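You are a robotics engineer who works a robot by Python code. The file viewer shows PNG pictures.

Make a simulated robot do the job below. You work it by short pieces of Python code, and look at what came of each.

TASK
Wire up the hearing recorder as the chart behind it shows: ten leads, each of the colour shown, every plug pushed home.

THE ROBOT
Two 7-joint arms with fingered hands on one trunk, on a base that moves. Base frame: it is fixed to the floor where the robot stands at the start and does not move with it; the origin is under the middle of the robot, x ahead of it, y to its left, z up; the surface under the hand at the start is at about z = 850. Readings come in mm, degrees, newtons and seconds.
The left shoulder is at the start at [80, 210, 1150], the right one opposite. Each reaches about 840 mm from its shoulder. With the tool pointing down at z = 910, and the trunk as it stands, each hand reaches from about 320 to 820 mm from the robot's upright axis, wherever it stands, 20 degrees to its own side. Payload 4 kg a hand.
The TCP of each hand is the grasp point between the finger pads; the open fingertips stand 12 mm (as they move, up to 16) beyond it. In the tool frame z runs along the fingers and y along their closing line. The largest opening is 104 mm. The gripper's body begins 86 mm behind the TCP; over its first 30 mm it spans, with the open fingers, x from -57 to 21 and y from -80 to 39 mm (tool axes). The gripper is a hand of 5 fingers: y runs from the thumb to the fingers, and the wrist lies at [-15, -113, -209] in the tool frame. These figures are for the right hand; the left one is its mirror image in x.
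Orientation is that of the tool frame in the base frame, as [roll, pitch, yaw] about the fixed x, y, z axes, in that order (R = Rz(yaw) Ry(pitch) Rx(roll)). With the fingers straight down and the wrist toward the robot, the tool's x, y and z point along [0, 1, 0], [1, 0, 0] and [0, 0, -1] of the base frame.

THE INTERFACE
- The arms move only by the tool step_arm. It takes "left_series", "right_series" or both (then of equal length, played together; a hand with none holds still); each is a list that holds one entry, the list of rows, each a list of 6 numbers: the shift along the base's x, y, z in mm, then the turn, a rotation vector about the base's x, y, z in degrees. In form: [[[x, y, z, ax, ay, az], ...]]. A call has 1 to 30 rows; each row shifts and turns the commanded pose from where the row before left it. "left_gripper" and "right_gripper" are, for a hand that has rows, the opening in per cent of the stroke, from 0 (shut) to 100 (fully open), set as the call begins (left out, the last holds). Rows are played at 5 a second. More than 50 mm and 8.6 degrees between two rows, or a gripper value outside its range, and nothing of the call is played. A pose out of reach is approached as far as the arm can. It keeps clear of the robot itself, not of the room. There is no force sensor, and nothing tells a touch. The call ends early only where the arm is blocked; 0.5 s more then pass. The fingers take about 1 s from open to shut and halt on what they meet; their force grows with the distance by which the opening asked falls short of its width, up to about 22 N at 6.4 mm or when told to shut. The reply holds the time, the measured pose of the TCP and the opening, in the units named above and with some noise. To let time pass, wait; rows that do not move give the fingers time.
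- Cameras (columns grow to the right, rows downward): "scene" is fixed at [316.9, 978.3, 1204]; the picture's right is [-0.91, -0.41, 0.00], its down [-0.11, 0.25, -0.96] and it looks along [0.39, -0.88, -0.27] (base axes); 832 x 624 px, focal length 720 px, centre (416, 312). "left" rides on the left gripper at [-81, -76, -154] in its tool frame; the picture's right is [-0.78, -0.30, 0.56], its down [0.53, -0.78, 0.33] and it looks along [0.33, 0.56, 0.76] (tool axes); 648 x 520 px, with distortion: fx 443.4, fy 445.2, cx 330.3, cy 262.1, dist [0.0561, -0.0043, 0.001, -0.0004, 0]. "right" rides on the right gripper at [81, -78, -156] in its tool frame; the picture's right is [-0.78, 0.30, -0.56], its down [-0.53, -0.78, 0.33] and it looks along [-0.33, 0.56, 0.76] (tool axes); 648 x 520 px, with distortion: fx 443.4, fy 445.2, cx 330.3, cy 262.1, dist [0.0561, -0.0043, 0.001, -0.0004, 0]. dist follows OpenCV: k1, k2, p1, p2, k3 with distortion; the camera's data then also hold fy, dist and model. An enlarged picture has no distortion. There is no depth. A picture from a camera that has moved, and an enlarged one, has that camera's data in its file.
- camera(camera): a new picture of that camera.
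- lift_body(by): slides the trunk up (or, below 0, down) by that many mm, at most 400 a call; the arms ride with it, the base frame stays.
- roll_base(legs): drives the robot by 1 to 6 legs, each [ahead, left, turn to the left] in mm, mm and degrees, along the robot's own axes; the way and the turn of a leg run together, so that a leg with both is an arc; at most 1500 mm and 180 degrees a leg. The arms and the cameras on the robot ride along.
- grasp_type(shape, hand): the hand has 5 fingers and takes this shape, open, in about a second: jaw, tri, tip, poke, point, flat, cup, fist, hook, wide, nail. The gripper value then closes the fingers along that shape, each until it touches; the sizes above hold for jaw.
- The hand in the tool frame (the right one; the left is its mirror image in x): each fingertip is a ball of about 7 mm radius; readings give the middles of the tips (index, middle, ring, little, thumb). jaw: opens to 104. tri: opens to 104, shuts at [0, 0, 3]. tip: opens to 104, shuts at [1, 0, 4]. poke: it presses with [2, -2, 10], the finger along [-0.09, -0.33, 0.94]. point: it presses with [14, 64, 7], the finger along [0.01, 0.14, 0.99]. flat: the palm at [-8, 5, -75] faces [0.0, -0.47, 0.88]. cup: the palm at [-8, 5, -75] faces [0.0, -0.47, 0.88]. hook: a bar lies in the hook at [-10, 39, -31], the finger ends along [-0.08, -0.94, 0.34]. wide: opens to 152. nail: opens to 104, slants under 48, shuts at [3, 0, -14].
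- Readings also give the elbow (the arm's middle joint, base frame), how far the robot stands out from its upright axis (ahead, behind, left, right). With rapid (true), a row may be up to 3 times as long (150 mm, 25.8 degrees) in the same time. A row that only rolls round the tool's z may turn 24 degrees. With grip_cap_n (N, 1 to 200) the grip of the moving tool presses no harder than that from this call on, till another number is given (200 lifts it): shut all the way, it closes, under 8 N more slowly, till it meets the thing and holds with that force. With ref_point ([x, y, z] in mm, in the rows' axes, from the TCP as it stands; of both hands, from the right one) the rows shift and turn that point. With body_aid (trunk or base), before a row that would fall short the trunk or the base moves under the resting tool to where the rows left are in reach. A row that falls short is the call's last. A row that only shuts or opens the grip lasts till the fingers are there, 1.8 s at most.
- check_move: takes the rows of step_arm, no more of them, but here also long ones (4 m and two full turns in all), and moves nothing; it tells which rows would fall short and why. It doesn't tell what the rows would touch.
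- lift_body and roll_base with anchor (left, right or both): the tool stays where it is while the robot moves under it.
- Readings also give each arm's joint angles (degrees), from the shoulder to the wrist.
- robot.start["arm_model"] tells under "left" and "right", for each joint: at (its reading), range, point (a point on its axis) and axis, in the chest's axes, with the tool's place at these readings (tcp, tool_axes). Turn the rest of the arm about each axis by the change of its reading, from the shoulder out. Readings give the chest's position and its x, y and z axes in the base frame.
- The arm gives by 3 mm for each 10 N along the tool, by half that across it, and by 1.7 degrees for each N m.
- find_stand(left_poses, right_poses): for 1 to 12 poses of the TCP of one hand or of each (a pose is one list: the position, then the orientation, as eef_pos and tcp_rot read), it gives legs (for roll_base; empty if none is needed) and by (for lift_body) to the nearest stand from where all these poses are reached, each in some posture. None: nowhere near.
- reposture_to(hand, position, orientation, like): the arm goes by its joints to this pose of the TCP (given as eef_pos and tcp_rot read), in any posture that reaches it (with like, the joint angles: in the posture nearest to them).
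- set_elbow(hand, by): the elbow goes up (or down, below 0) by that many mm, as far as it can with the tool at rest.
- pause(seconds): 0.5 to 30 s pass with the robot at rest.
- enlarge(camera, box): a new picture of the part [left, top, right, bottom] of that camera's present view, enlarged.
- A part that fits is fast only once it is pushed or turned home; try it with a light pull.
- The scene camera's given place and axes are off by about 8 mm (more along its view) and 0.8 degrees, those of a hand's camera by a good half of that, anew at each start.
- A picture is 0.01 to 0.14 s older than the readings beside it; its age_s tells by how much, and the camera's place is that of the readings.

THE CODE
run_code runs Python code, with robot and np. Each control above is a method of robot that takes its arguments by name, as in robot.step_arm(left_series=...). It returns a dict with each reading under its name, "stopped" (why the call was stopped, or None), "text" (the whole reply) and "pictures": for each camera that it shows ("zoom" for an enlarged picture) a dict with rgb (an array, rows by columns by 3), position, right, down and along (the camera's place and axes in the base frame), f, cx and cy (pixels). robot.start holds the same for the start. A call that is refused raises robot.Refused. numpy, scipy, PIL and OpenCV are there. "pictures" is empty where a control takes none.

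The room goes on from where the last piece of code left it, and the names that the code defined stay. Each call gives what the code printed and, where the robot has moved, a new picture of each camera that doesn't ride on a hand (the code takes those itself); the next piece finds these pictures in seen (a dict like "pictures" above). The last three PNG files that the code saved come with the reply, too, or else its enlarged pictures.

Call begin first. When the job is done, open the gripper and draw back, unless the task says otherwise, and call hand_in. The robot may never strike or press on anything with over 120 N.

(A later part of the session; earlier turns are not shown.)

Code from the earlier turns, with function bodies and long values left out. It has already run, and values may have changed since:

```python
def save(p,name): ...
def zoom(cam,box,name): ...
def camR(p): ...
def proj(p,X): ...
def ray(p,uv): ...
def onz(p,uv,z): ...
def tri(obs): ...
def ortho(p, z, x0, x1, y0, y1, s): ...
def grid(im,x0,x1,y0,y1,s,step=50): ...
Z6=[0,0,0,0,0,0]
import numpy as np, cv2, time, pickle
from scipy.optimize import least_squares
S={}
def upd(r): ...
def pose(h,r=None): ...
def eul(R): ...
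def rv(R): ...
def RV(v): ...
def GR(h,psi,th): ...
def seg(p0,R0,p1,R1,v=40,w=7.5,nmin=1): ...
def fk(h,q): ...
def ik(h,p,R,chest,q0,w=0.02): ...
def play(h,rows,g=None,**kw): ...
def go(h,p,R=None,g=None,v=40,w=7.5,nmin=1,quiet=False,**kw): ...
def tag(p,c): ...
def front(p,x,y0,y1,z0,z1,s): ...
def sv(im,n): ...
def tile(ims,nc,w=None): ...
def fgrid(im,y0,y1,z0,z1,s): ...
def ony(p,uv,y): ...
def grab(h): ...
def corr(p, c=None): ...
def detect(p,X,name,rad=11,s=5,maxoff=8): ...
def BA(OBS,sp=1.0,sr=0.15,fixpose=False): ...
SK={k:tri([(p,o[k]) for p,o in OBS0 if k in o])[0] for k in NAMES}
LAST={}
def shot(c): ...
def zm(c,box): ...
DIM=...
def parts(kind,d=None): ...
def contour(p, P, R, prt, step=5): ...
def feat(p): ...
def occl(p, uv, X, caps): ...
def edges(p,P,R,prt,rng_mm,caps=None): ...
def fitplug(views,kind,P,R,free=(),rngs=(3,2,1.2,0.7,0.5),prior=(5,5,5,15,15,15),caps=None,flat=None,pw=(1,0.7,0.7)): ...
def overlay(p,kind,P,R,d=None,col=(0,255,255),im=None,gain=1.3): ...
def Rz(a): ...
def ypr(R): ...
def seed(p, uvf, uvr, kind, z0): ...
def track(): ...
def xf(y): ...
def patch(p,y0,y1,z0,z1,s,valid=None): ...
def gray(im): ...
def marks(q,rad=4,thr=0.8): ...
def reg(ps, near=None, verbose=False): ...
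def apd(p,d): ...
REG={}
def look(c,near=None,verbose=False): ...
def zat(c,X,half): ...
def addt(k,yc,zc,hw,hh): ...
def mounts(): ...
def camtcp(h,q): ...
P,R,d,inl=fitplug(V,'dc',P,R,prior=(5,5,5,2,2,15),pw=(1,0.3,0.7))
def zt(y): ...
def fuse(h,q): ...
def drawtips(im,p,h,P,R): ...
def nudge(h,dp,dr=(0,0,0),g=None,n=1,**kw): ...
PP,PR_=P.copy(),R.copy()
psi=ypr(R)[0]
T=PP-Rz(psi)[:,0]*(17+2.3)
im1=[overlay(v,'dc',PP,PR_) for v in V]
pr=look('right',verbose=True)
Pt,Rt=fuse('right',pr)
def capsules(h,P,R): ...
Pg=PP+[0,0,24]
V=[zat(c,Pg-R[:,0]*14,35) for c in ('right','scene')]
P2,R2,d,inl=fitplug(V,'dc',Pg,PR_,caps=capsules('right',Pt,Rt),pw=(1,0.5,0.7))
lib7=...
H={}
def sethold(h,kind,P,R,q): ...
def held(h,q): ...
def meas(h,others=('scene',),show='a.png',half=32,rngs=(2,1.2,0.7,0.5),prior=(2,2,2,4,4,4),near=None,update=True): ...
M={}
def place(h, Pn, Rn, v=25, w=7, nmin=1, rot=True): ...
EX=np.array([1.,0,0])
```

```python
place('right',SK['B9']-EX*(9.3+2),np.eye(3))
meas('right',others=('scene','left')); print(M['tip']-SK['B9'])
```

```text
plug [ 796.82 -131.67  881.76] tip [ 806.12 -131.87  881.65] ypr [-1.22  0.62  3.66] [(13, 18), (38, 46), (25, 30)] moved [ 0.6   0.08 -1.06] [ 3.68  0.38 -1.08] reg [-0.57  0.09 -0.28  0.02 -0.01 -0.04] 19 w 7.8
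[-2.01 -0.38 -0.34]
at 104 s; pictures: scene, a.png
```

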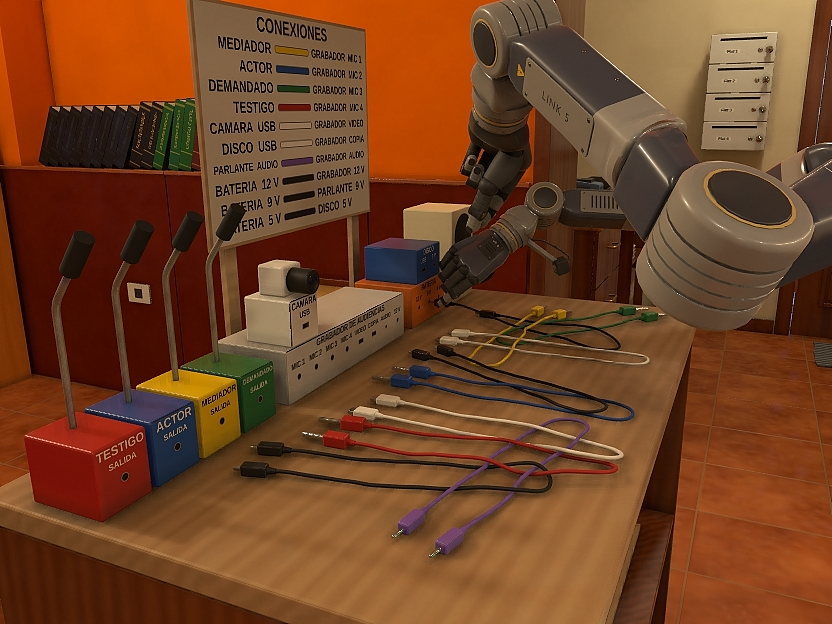

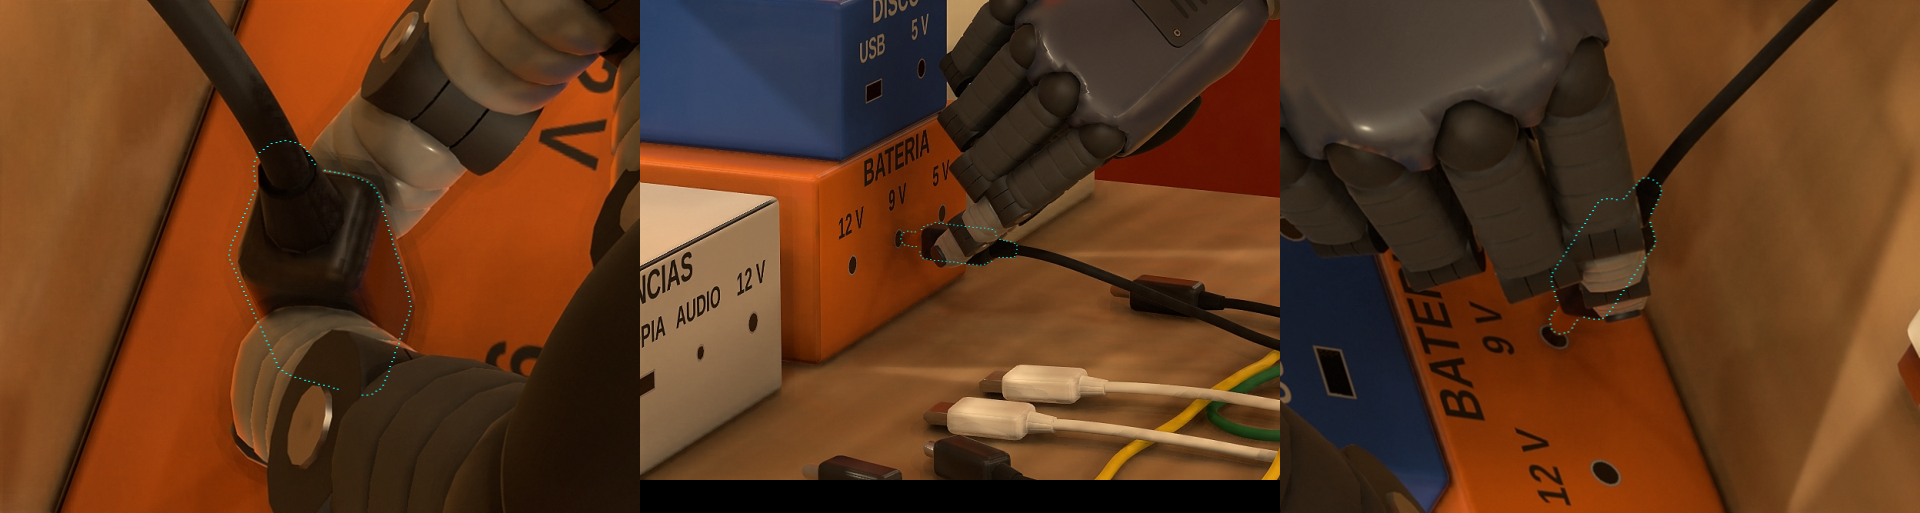

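```python
lib8=r'''
def shifted(p,s):
    q=dict(p); q['cx']=p['cx']+s[0]; q['cy']=p['cy']+s[1]; return q
def fit2(views,kind,P,R,sg,s0=None,rngs=(2,1.2,0.7,0.5),prior=(2,2,2,4,4,4),caps=None,flat=None,pw=(1,0.6,0.7)):
    d=DIM[kind]; P0=np.array(P,float); R0=R.copy(); nv=len(views); prior=np.array(prior,float); prt=parts(kind)
    for p in views: feat(p)
    s0=np.zeros((nv,2)) if s0 is None else np.array(s0,float); x=np.r_[np.zeros(6),s0.ravel()]
    scs=[p['f']/((P0-p['position'])@np.asarray(p['along'])) for p in views]; c=np.array([-d['L']/2,0,0])
    def un(x):
        Rn=R0@RV(x[3:6]); return P0+R0@c+x[:3]-Rn@c,Rn,[shifted(p,x[6+2*i:8+2*i]*scs[i]) for i,p in enumerate(views)]
    for rg in rngs:
        P,R,vs=un(x); E=[edges(p,P,R,prt,rg,caps) for p in vs]; D=[]
        for ed,sc in E:
            L=[(prt[k][a]*(1-fr[:,None])+prt[k][b]*fr[:,None],pt,n,w*pw[k]) for k,(a,b,fr,pt,n,w) in enumerate(ed) if len(a)]
            D.append([np.concatenate(z) for z in zip(*L)] if L else None)
        def f(x,raw=False):
            P,R,vs=un(x); out=[]
            for p,dd,sc in zip(vs,D,scs):
                if dd is None:
                    if raw: out.append(np.array([9.]))
                    continue
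                X,pt,n,w=dd; e=((proj(p,X@R.T+P)-pt)*n).sum(1)/sc
                if raw: out.append(e); continue
                e=e/(0.3*rg); out.append(np.sign(e)*np.sqrt(np.log1p(e*e))*w)
            if raw: return out
            out.append(x[:6]/prior); out.append((x[6:]-s0.ravel())/np.repeat(sg,2))
            if flat is not None: out.append([(P[2]-d['H']/2-flat)*2])
            return np.concatenate(out)
        x=least_squares(f,x,max_nfev=12).x
    P,R,vs=un(x)
    return P,R,vs,x[6:].reshape(-1,2),[(int((np.abs(e)<0.2).sum()),len(e)) for e in f(x,True)]
def sethold(h,kind,P,R,q,s=(0,0)):
    # s: offset (mm) of the own view that the fit found
    H[h]=dict(kind=kind,p=camR(q).T@(P-q['position'])+np.array([s[0],s[1],0]),R=camR(q).T@R,s=np.array(s,float))
def held(h,q): return q['position']+camR(q)@(H[h]['p']-np.r_[H[h]['s'],0]),camR(q)@H[h]['R']
def meas(h,others=('scene',),show='a.png',half=32,rngs=(2,1.2,0.7,0.5),prior=(2,2,2,3,3,3),update=True,sock=None,guess=None):
    kind=H[h]['kind']; P0,R0=held(h,corr(shot(h)))
    d,n,rms=reg([LAST[h]],P0); q=apd(LAST[h],d); LAST[h]=q; REG[h]=(d,n,rms)
    P,R=held(h,q); Pt,Rt=fuse(h,q)
    if guess is not None: P,R=guess
    c=P+R[:,0]*(DIM[kind]['PL']-37)/2
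    for o in others:
        if o!='scene' or o not in LAST: look(o,P)
    V=[zat(h,P-R[:,0]*20,half)]+[zat(o,c,half+6) for o in others]
    if sock is not None:
        V=[V[0]]+[local(v,sock) for v in V[1:]]
    sg=[0.7]+[0.15 if v.get('loc') else 0.4 for v in V[1:]]; s0=np.zeros((len(V),2)); s0[0]=H[h]['s']
    P2,R2,vs,sh,inl=fit2(V,kind,P,R,sg,s0,caps=capsules(h,Pt,Rt),rngs=rngs,prior=prior)
    if update: sethold(h,kind,P2,R2,q,sh[0])
    tip=P2+R2[:,0]*DIM[kind]['PL']
    print('plug',P2,'ypr',ypr(R2),inl,'moved',P2-P,rv(R2@R.T),'sh',sh.ravel(),'reg',n,'w',S[h+'_gripper_width'])
    if sock is not None: print('   tip-sock',tip-SK[sock],'front-sock',P2-SK[sock],[v.get('loc') for v in V[1:]])
    M.update(P=P2,R=R2,tip=tip,V=vs,Pt=Pt,Rt=Rt,q=q)
    if show: sv(tile([crop(overlay(v,kind,P2,R2),v,c if i else P2-R2[:,0]*20,half+6) for i,v in enumerate(vs)],len(V),560),show)
    return P2,R2
def crop(im,p,X,half):
    uv=proj(p,X)[0]; hw=int(min(half*p['f']/((X-p['position'])@np.asarray(p['along'])),im.shape[1]/2)); hh=int(min(hw*0.8,im.shape[0]/2))
    u=int(np.clip(uv[0],hw,im.shape[1]-hw)); v=int(np.clip(uv[1],hh,im.shape[0]-hh))
    return im[v-hh:v+hh,u-hw:u+hw]
def local(p,sock):
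    # shift the view so that the labels near this socket fall where they should
    m=[a for a in marks(p,rad=3,thr=0.85) if np.linalg.norm(a[1]-SK[sock])<75]
    if not m: return p
    e=np.array([a[2]-proj(p,a[1])[0] for a in m]); s=np.median(e,axis=0); q=shifted(p,s)
    q['loc']=(len(m),np.round(s*((SK[sock]-p['position'])@np.asarray(p['along']))/p['f'],2).tolist()); return q
'''
open('lib8.py','w').write(lib8); exec(lib8)
sethold('right','dc',M['P'],np.eye(3),M['q'])
t=time.time(); meas('right',others=('scene','left'),sock='B9'); print(time.time()-t)
```

```text
plug [ 796.3  -131.76  882.58] ypr [-0.61  0.54  2.29] [(35, 37), (40, 59), (28, 34)] moved [-0.67 -0.07  0.99] [ 2.29  0.51 -0.62] sh [-0.04  0.04  0.06 -0.07  0.04  0.08] reg 18 w 7.8
   tip-sock [-2.52 -0.37  0.5 ] front-sock [-11.82  -0.27   0.59] [(8, [0.25, 0.91]), (5, [0.46, 0.48])]
10.258097410202026
at 104 s; pictures: a.png
```

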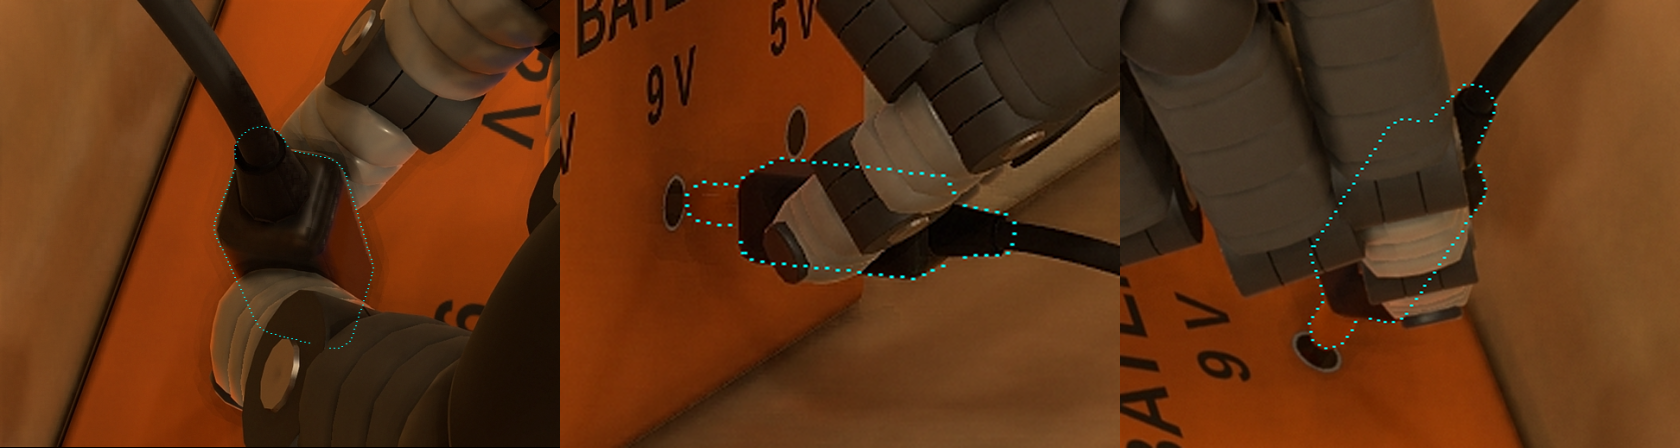

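```python
def zm(c,box):
    r=robot.enlarge(camera=c,box=[int(round(b)) for b in box]); p=r['pictures']['zoom']; tag(p,c)
    k=p['f']/(720. if c=='scene' else 443.4); p['cx']+=0.5*k-0.5; p['cy']+=0.5*k-0.5
    return p
def zt(y): return 851.0-0.0014*(y-100)
nudge('right',[6,0.3,-0.5],n=3)
print(pose('right')[0])
meas('right',others=('scene','left'),sock='B9')
```

```text
[ 782.5 -127.9  885.6]
plug [ 800.9  -131.52  881.53] ypr [-2.57 -2.89  3.15] [(36, 36), (35, 63), (25, 35)] moved [-0.02  0.57  0.34] [ 0.78 -3.52 -1.91] sh [ 0.37 -0.35 -0.05 -0.02  0.04 -0.04] reg 17 w 8.7
   tip-sock [ 2.06 -0.45  0.  ] front-sock [-7.22 -0.03 -0.47] [(7, [-0.49, 0.2]), (4, [2.64, 1.62])]
at 105 s; pictures: scene, a.png
```

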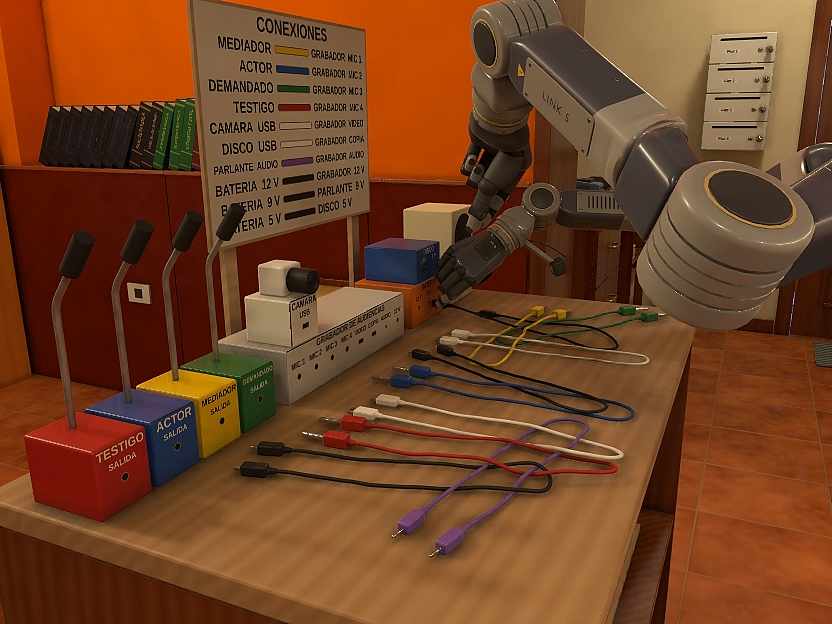

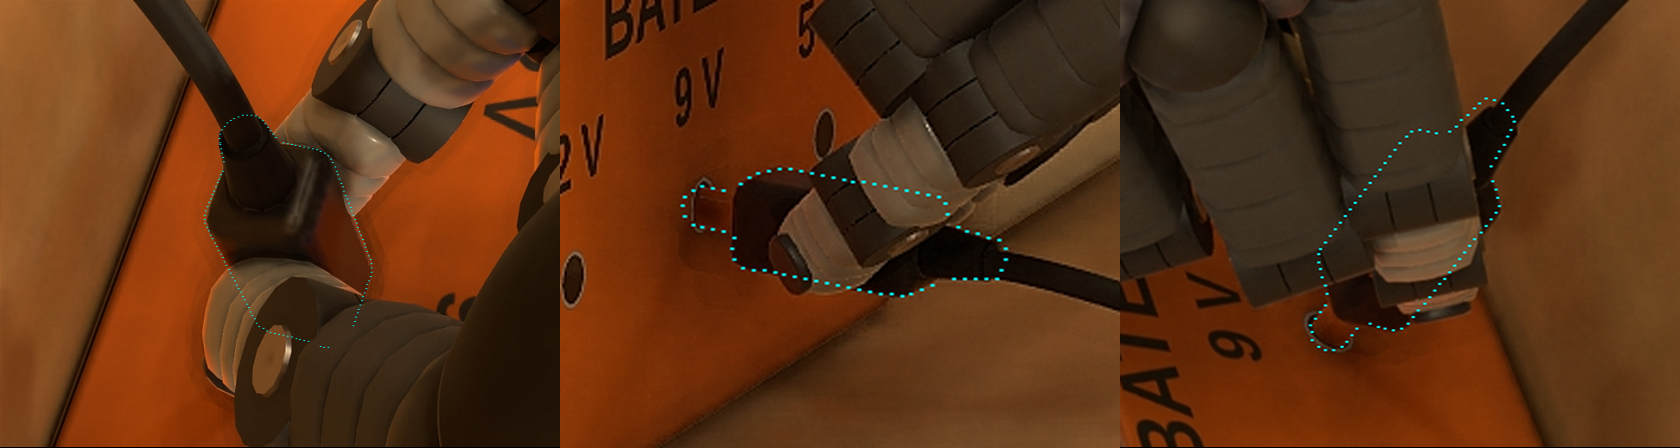

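```python
print(REG['left'])
nudge('right',[4,-0.3,0.6],n=2)
print(pose('right')[0])
meas('right',others=('scene','left'),sock='B9'); print(REG['left'])
```

```text
(array([-0.02, -0.13, -0.05,  0.01, -0.07, -0.01]), 15, 0.3080980452615987)
[ 783.8 -127.4  886.5]
plug [ 802.11 -129.95  881.86] ypr [-7.09 -3.37  5.66] [(21, 22), (33, 42), (19, 29)] moved [-1.39 -0.73 -0.01] [ 2.23 -0.59 -4.74] sh [-0.37 -0.28 -0.   -0.1   0.08  0.02] reg 18 w 6.9
   tip-sock [3.2  0.4  0.41] front-sock [-6.01  1.54 -0.13] [(6, [-0.49, 0.17]), (4, [-0.14, -0.05])]
(array([-0.92, -0.67,  0.46,  0.09, -0.24,  0.01]), 16, 0.32670692157112896)
at 106 s; pictures: scene, a.png
```

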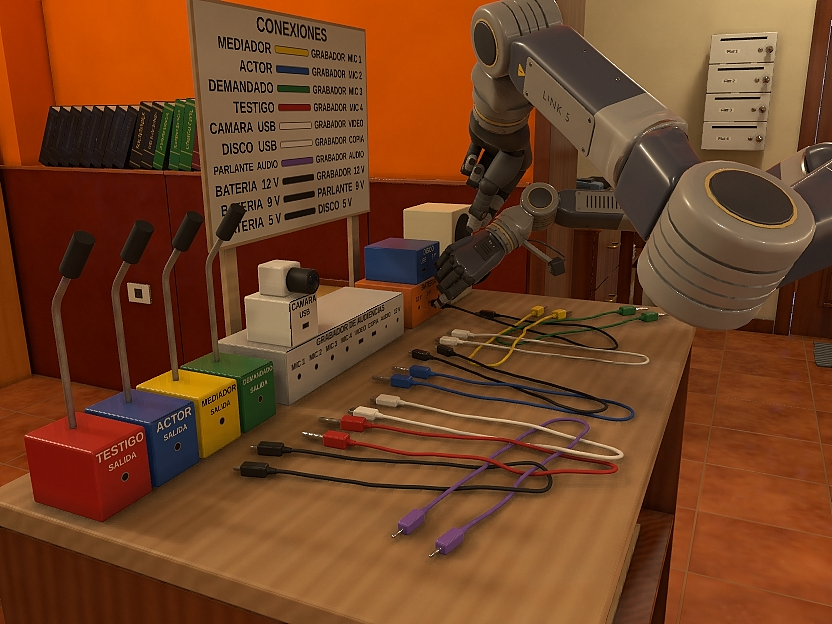

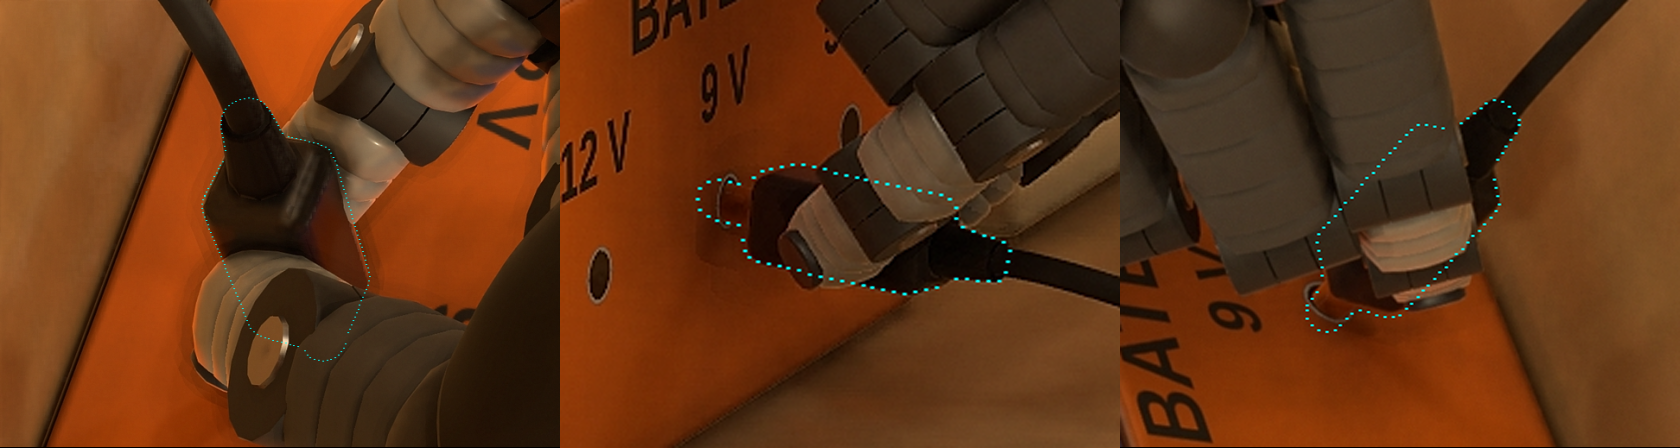

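```python
nudge('right',[0,-3.8,1.0],n=2)
print(pose('right')[0])
meas('right',others=('scene','left'),sock='B9',prior=(2,2,2,5,5,5),rngs=(2.5,2,1.2,0.7,0.5))
```

```text
[ 783.3 -126.9  886.1]
plug [ 802.1 -131.5  881.9] ypr [-8.57 -0.82  2.77] [(24, 25), (32, 47), (30, 41)] moved [ 0.02 -0.67 -0.24] [-2.52  2.88 -1.87] sh [-0.46 -0.24  0.02 -0.05  0.03  0.02] reg 18 w 6.7
   tip-sock [ 3.17 -1.4   0.04] front-sock [-6.03 -0.01 -0.1 ] [(6, [-0.48, 0.18]), (4, [-0.15, -0.12])]
at 107 s; pictures: scene, a.png
```

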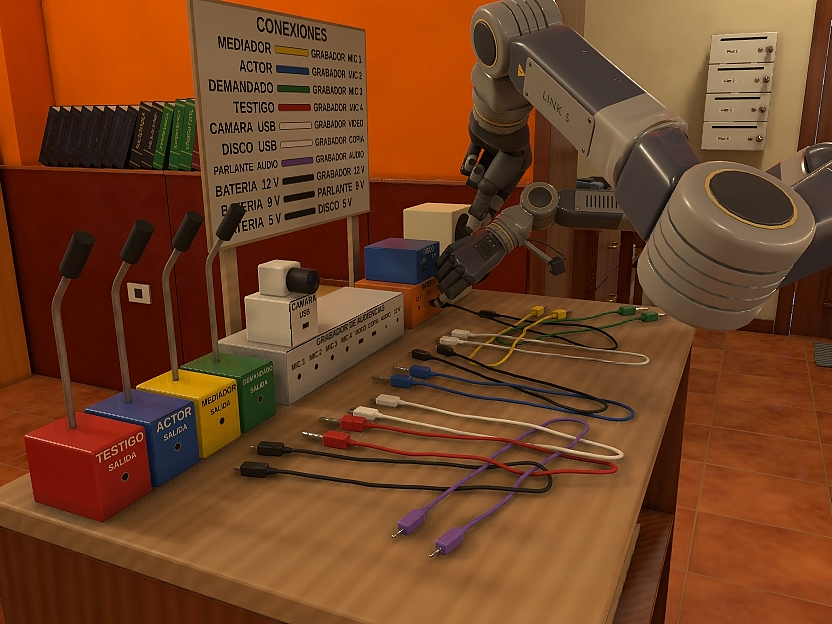

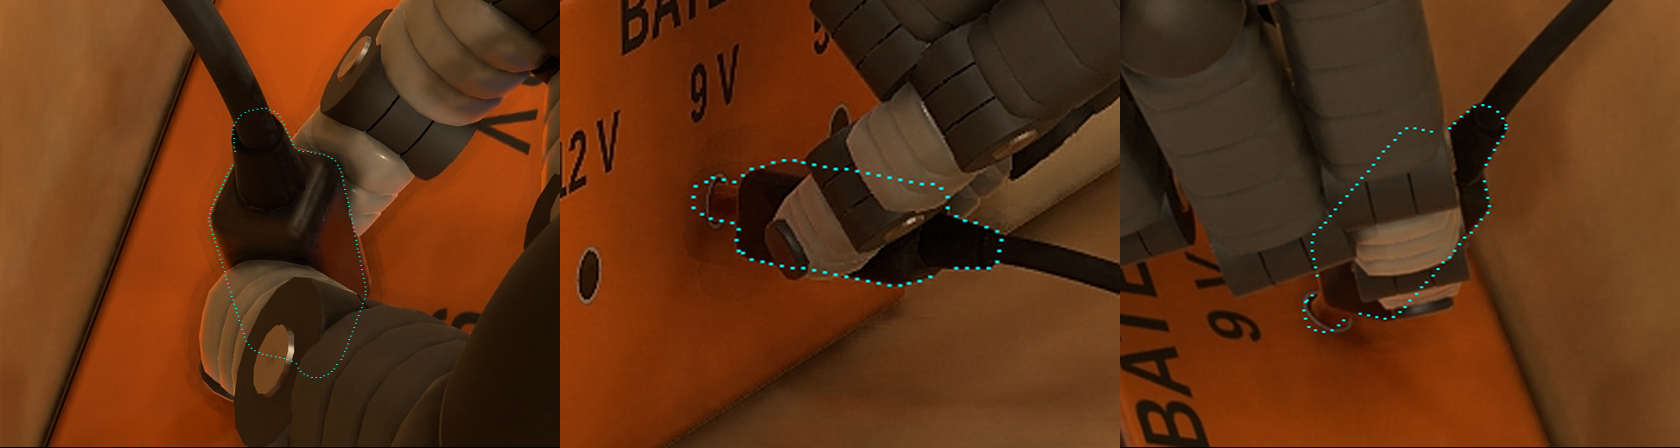

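```python
def st(h): 
    P,R=pose(h); f=S[h+'_fingertips']; print(S['t'],P,'rot',rv(R@GR(h,0,45).T),'idx',f[0],'thb',f[4],'w',S[h+'_gripper_width'],'q',S[h+'_joint angles'],S['chest position'])
st('right')
upd(robot.pause(seconds=1)); st('right')
nudge('right',[-2,0,0]); st('right')
meas('right',others=('scene','left'),sock='B9',prior=(2,2,2,5,5,5),rngs=(2.5,2,1.2,0.7,0.5),show='b.png')
nudge('right',[-2,0,0]); st('right')
meas('right',others=('scene','left'),sock='B9',prior=(2,2,2,5,5,5),rngs=(2.5,2,1.2,0.7,0.5))
```

```text
107.1 [ 783.3 -126.9  886.1] rot [2.14 0.57 0.61] idx [1.0, 7.8, 3.8] thb [2.1, -10.2, 1.7] w 6.7 q [30.2, 65.5, -67.4, 54.6, 93.2, -45.5, -101.2] [69.0, 1.6, 1148.2]
108.1 [ 783.4 -128.8  886.7] rot [2.14 0.57 0.61] idx [1.0, 7.8, 3.8] thb [1.1, -11.2, 2.3] w 6.2 q [30.3, 65.5, -67.4, 54.7, 93.2, -45.5, -101.1] [69.2, 1.4, 1148.2]
108.6 [ 784.  -128.1  885. ] rot [2.21 0.57 0.48] idx [1.0, 7.8, 3.8] thb [1.1, -11.2, 2.3] w 6.3 q [30.6, 65.4, -67.5, 55.2, 93.0, -45.4, -100.9] [68.4, 0.5, 1148.4]
plug [ 802.66 -132.46  881.68] ypr [-4.19  0.63  1.75] [(18, 20), (34, 60), (34, 42)] moved [ 1.48  0.99 -0.21] [-0.9   1.59  4.56] sh [-0.44 -0.31  0.06  0.02 -0.04  0.05] reg 19 w 6.3
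   tip-sock [ 3.82 -1.65 -0.41] front-sock [-5.46 -0.97 -0.31] [(7, [-0.46, 0.15]), (4, [-0.15, -0.06])]
109.0 [ 783.8 -132.3  885.7] rot [2.14 0.57 0.41] idx [1.0, 7.8, 3.8] thb [-1.5, -10.7, 1.8] w 6.2 q [31.1, 65.3, -67.6, 55.9, 92.6, -45.4, -100.4] [69.8, 1.0, 1150.1]
plug [ 802.47 -133.09  881.95] ypr [-0.56  2.26  2.14] [(20, 22), (31, 48), (37, 51)] moved [0.35 0.86 0.09] [0.46 1.54 3.71] sh [-0.25 -0.21 -0.   -0.08  0.09  0.02] reg 19 w 6.2
   tip-sock [ 3.64 -1.69 -0.41] front-sock [-5.65 -1.6  -0.04] [(7, [-0.46, 0.16]), (4, [-0.14, -0.07])]
at 109 s; pictures: scene, b.png, a.png
```

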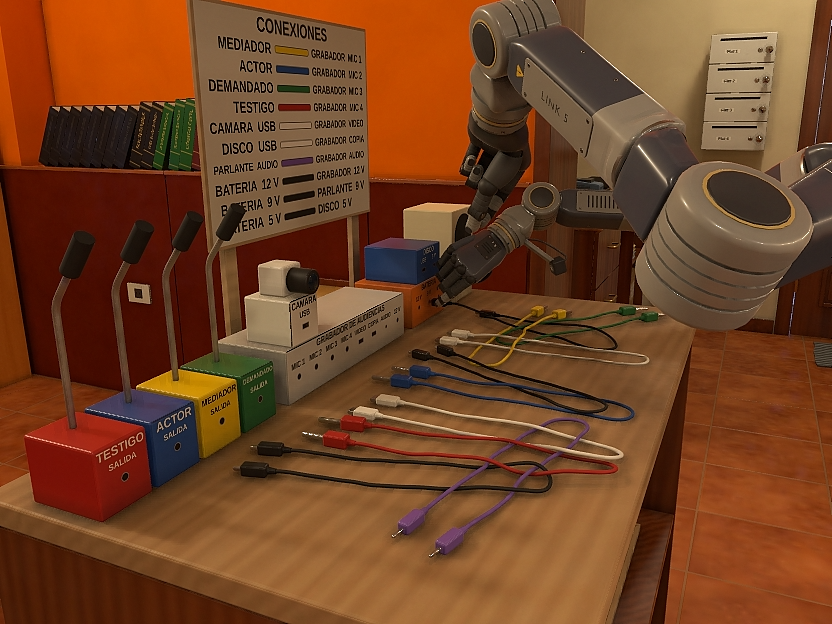

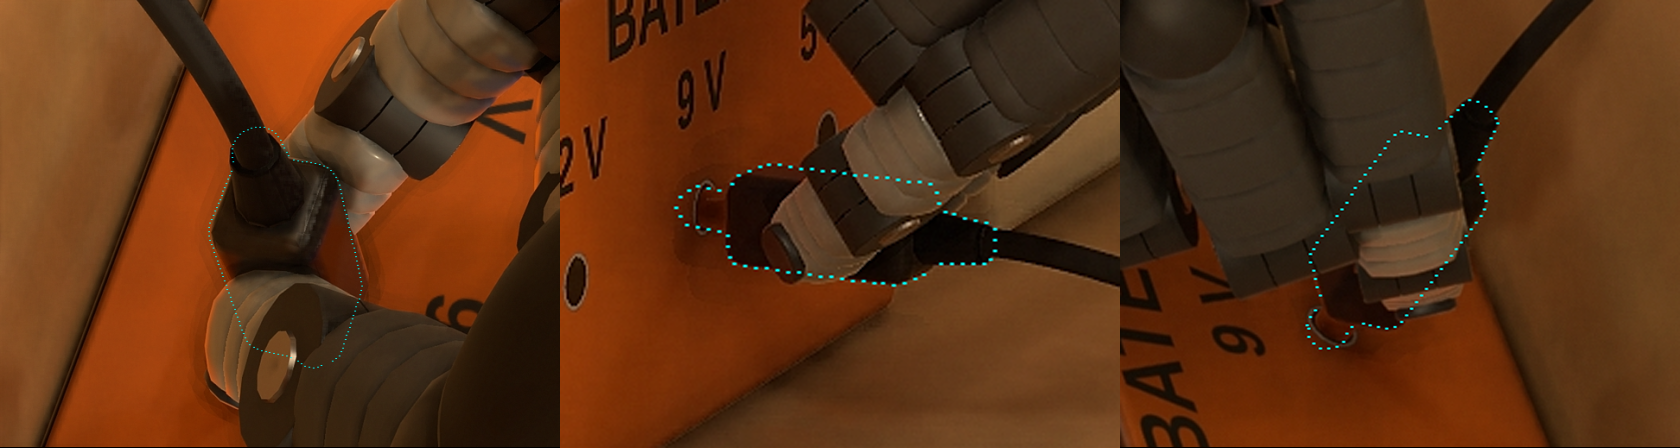

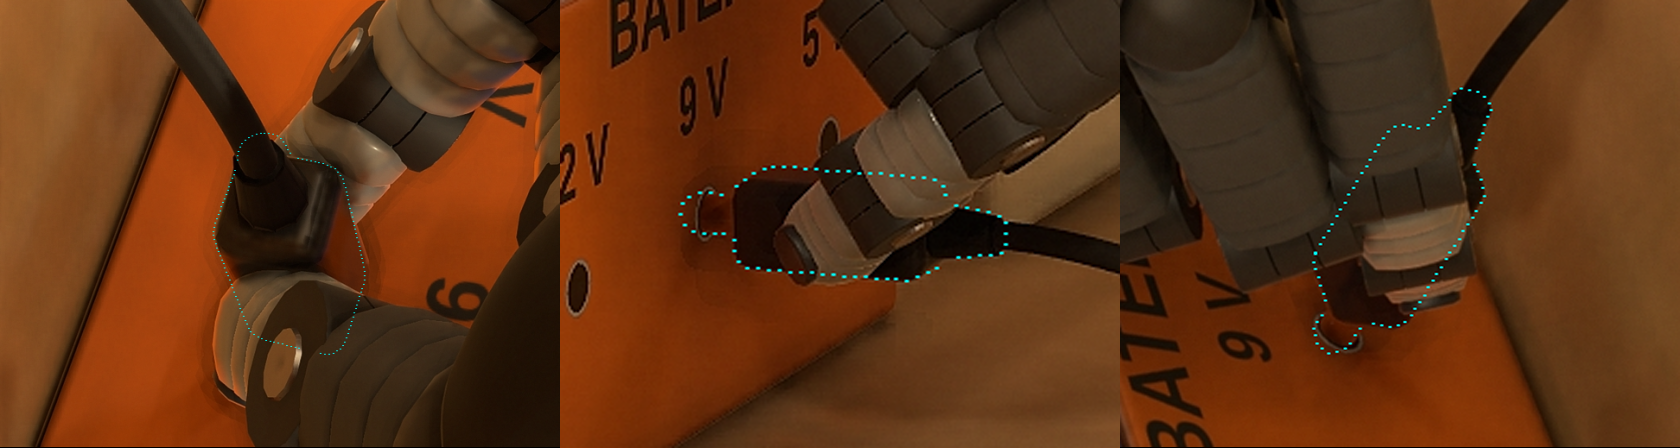

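```python
def about(h,c,dp,dr,n=1,g=None):
    Pt=M['Pt']; dR=RV(dr); d=np.asarray(c)+dR@(Pt-c)-Pt+np.asarray(dp,float)
    r=nudge(h,d,dr,n=n,g=g); M['Pt']=Pt+d; return r
about('right',M['P']-EX*17,[5,0.8,-0.3],[-2,-1,5],n=3); st('right')
meas('right',others=('scene','left'),sock='B9',prior=(2,2,2,5,5,5),rngs=(2.5,2,1.2,0.7,0.5)); print(M['Pt'],rv(M['Rt']@GR('right',0,45).T))
```

```text
110.1 [ 783.9 -131.5  885. ] rot [ 0.15 -0.29  5.34] idx [1.0, 7.8, 3.8] thb [0.0, -11.8, 2.6] w 6.2 q [29.2, 66.0, -65.5, 51.6, 95.8, -49.6, -109.2] [67.5, 1.1, 1149.0]
plug [ 802.49 -132.23  882.23] ypr [ 4.34  0.91 -0.44] [(26, 28), (35, 51), (17, 30)] moved [-1.73 -0.19  0.18] [-0.38 -0.41  0.  ] sh [-0.47 -0.1  -0.09 -0.18  0.18 -0.04] reg 27 w 6.2
   tip-sock [ 3.64 -0.04  0.09] front-sock [-5.63 -0.74  0.23] [(7, [-0.46, 0.18]), (5, [-0.14, -0.0])]
[ 784.27 -131.47  884.94] [ 0.11 -0.33  5.33]
at 110 s; pictures: scene, a.png
```

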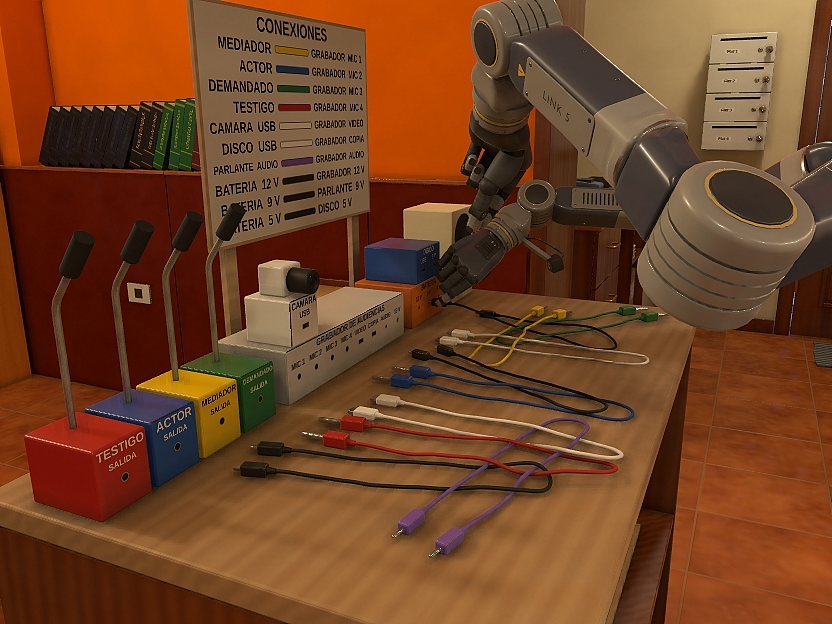

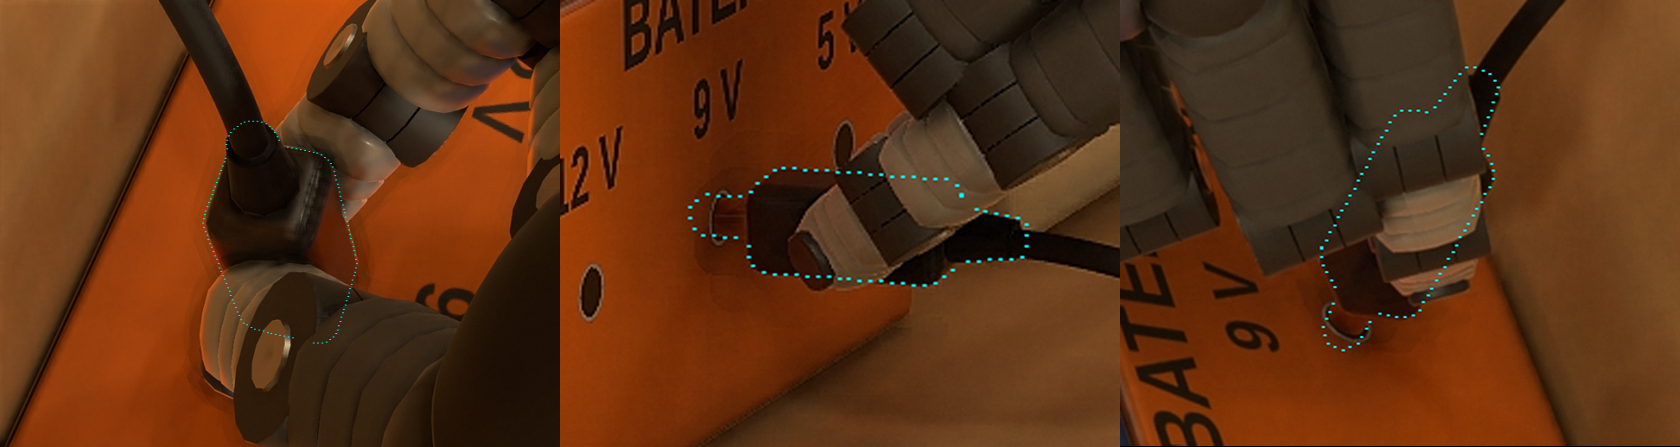

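```python
about('right',M['tip'],[4,0,0],[0,-0.5,-1.5],n=2); st('right')
meas('right',others=('scene','left'),sock='B9',prior=(3,2,2,5,5,5),rngs=(2.5,2,1.2,0.7,0.5)); print(M['Pt'],rv(M['Rt']@GR('right',0,45).T))
```

```text
111.0 [ 789.2 -130.7  886.1] rot [ 0.09 -0.6   3.97] idx [1.0, 7.8, 3.8] thb [1.7, -11.4, 1.8] w 6.3 q [29.1, 66.3, -67.0, 51.7, 95.8, -47.4, -107.6] [68.1, 1.8, 1150.1]
plug [ 806.   -131.97  881.99] ypr [-2.17 -1.08  0.68] [(27, 29), (34, 49), (30, 39)] moved [-0.01 -1.03  0.09] [ 1.05 -1.75 -5.15] sh [-0.8   0.2   0.12 -0.03 -0.01  0.12] reg 26 w 6.3
   tip-sock [ 7.17 -0.84  0.17] front-sock [-2.13 -0.48 -0.  ] [(6, [-0.51, 0.2]), (4, [-0.17, -0.1])]
[ 788.24 -129.99  884.92] [ 0.16 -0.59  3.97]
at 111 s; pictures: scene, a.png
```

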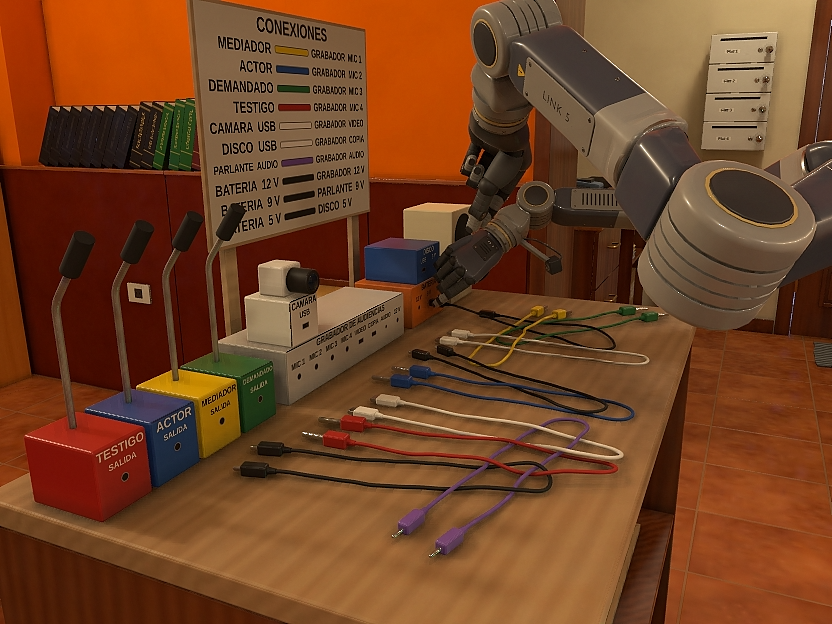

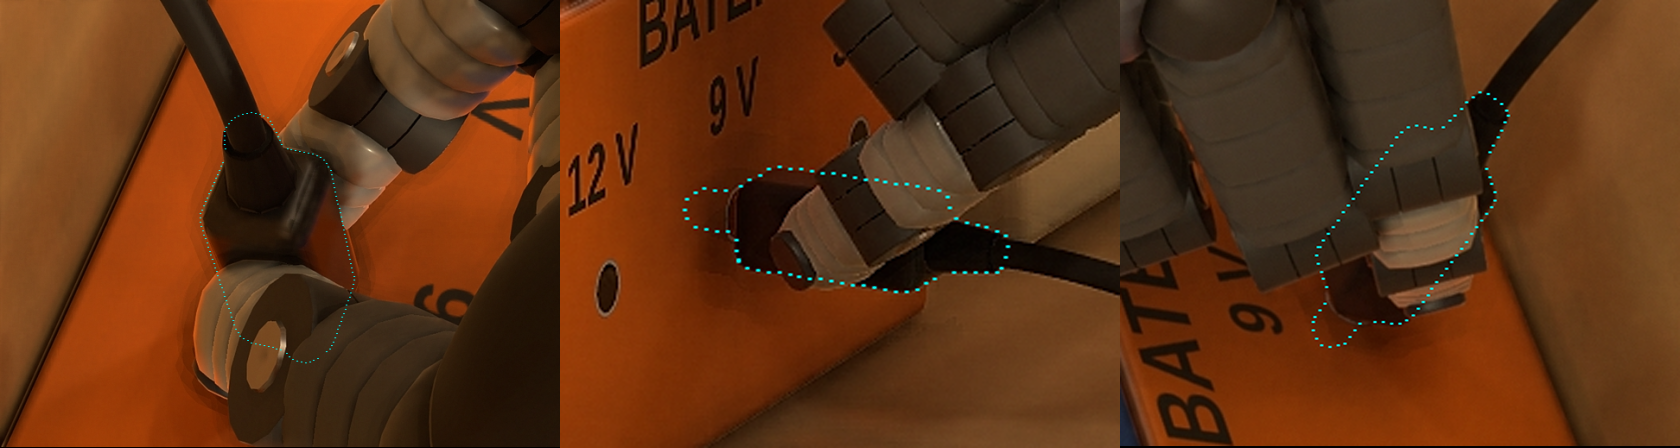

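```python
about('right',M['tip'],[4,0,0],[0,0,0.5],n=2); st('right')
meas('right',others=('scene','left'),sock='B9',prior=(3,2,2,5,5,5),rngs=(2.5,2,1.2,0.7,0.5)); print(M['Pt'],rv(M['Rt']@GR('right',0,45).T))
```

```text
111.7 [ 789.7 -128.8  885.8] rot [-0.03 -1.    4.23] idx [1.0, 7.8, 3.8] thb [1.7, -11.4, 1.8] w 6.3 q [28.4, 66.5, -66.5, 50.5, 96.2, -47.7, -108.9] [66.0, 0.2, 1150.6]
plug [ 807.7  -131.93  882.27] ypr [-1.89  0.64  0.08] [(27, 29), (27, 48), (28, 35)] moved [-0.11  0.41 -0.58] [-0.33  2.06  0.03] sh [-0.98  0.41  0.13  0.01 -0.05  0.11] reg 25 w 6.3
   tip-sock [ 8.87 -0.75  0.17] front-sock [-0.43 -0.44  0.27] [(6, [-0.5, 0.18]), (4, [-0.09, 0.06])]
[ 789.71 -129.84  885.4 ] [-0.04 -0.92  4.22]
at 112 s; pictures: scene, a.png
```

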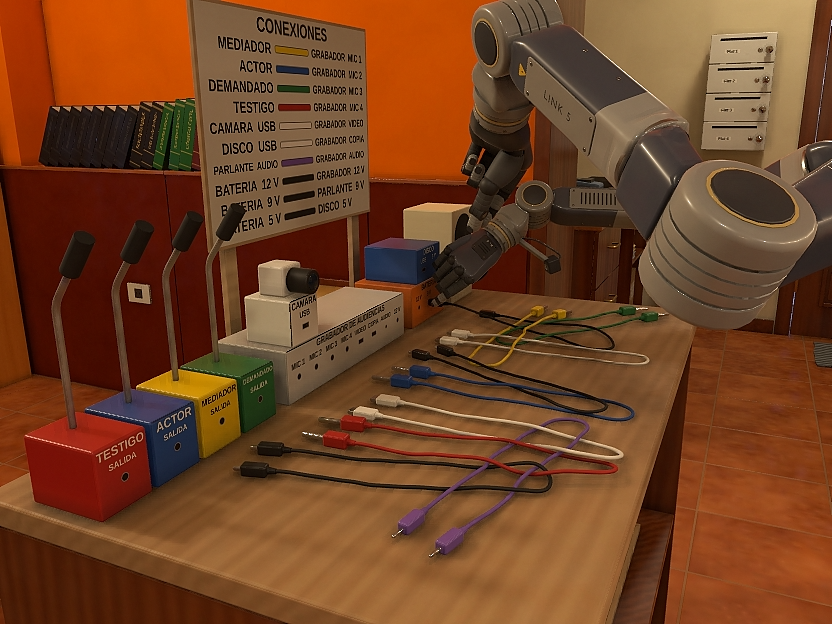

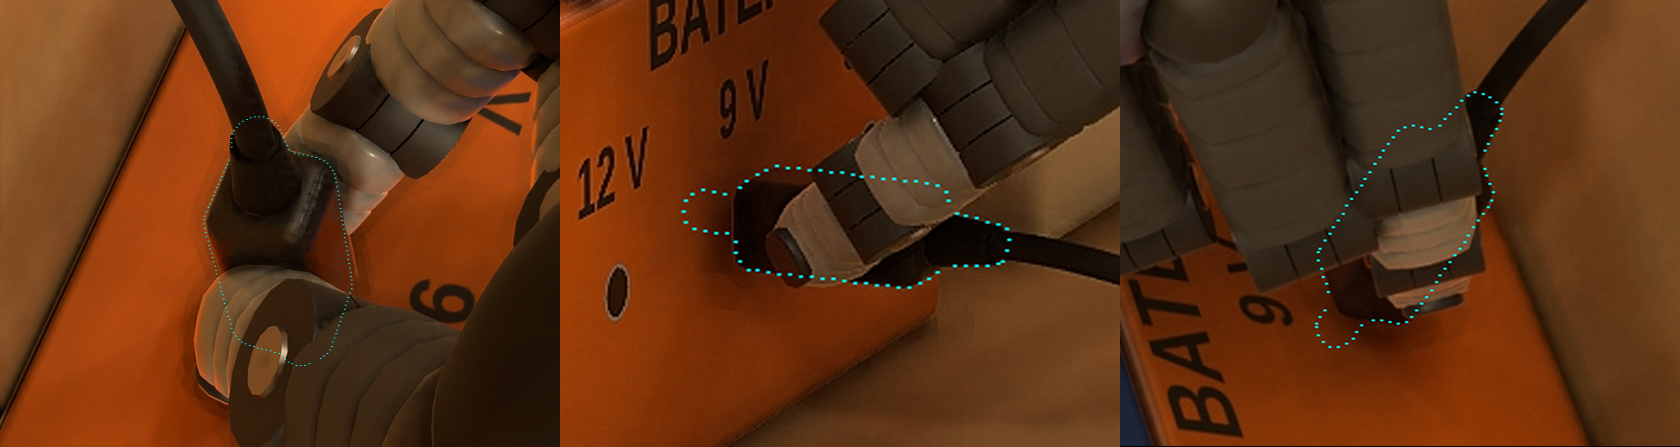

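```python
nudge('right',[1.5,0,0]); st('right')
meas('right',others=('scene','left'),sock='B9',show=None)
nudge('right',[-6.5,0,0],n=2); st('right')
meas('right',others=('scene','left'),sock='B9',show=None,prior=(3,2,2,5,5,5),rngs=(2.5,2,1.2,0.7,0.5))
play('right',[Z6]*4,g=22); st('right')
nudge('right',[-12,0,22],n=2); nudge('right',[-30,0,40],n=2)
def seat(sock,kind,cams=('scene',),show='a.png'):
    P=SK[sock].copy(); R=np.eye(3); V=[]
    for c in cams:
        if c!='scene': look(c,P)
        V.append(local(zat(c,P-EX*15,45),sock))
    d=DIM[kind]; PL=d['PL']; d['PL']=0.5
    try:
        P2,R2,vs,sh,inl=fit2(V,kind,P,R,[0.15 if v.get('loc') else 0.5 for v in V],prior=(3,0.3,0.3,3,2,2),pw=(1,0,0.7))
        ims=[crop(overlay(v,kind,P2,R2,gain=1.6),v,P-EX*15,38) for v in vs]
    finally: d['PL']=PL
    print(sock,'front-sock',P2-SK[sock],ypr(R2),inl,[v.get('loc') for v in V])
    if show: sv(tile(ims,len(ims),520),show)
    return P2-SK[sock],ims
seat('B9','dc',('scene','left','right'));
```

```text
112.1 [ 790.2 -128.7  886. ] rot [ 0.03 -0.8   4.3 ] idx [1.0, 7.8, 3.8] thb [1.7, -11.4, 1.8] w 6.6 q [28.2, 66.7, -66.4, 50.2, 96.3, -47.9, -109.0] [65.7, 0.0, 1150.6]
plug [ 807.71 -131.83  882.3 ] ypr [-1.86  0.7   1.22] [(26, 28), (28, 42), (26, 30)] moved [-0.43 -0.01 -0.18] [ 1.2  -0.14 -0.06] sh [-1.01  0.48  0.12  0.04 -0.07  0.09] reg 16 w 6.6
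   tip-sock [ 8.88 -0.64  0.19] front-sock [-0.41 -0.34  0.31] [(6, [-0.51, 0.21]), (4, [-0.1, 0.07])]
112.8 [ 788.6 -130.3  888. ] rot [-0.17 -1.01  4.29] idx [1.0, 7.8, 3.8] thb [0.9, -10.6, 1.7] w 6.6 q [29.1, 66.3, -66.6, 51.7, 95.5, -47.6, -108.2] [68.1, 1.4, 1151.3]
plug [ 807.71 -132.13  882.02] ypr [-2.12  1.03  0.79] [(17, 20), (31, 48), (16, 23)] moved [ 1.05  0.11 -0.1 ] [-0.42  0.55 -0.15] sh [-0.91  0.75  0.09 -0.01 -0.01  0.08] reg 26 w 6.6
   tip-sock [ 8.88 -0.99 -0.14] front-sock [-0.41 -0.64  0.02] [(6, [-0.5, 0.18]), (4, [-0.12, -0.04])]
114.5 [ 791.  -130.9  886.1] rot [-0.24 -1.01  4.21] idx [-0.2, 18.5, 3.3] thb [0.5, -18.8, 3.3] w 21.6 q [29.1, 66.3, -66.6, 51.6, 95.6, -47.6, -108.3] [68.3, 1.1, 1151.4]
B9 front-sock [-0.29 -0.28  0.07] [-0.82  0.52  1.46] [(87, 106), (39, 53), (57, 59)] [(8, [-0.47, 0.17]), (7, [-0.19, -0.0]), (3, [-0.05, 0.02])]
at 117 s; pictures: scene, a.png
```

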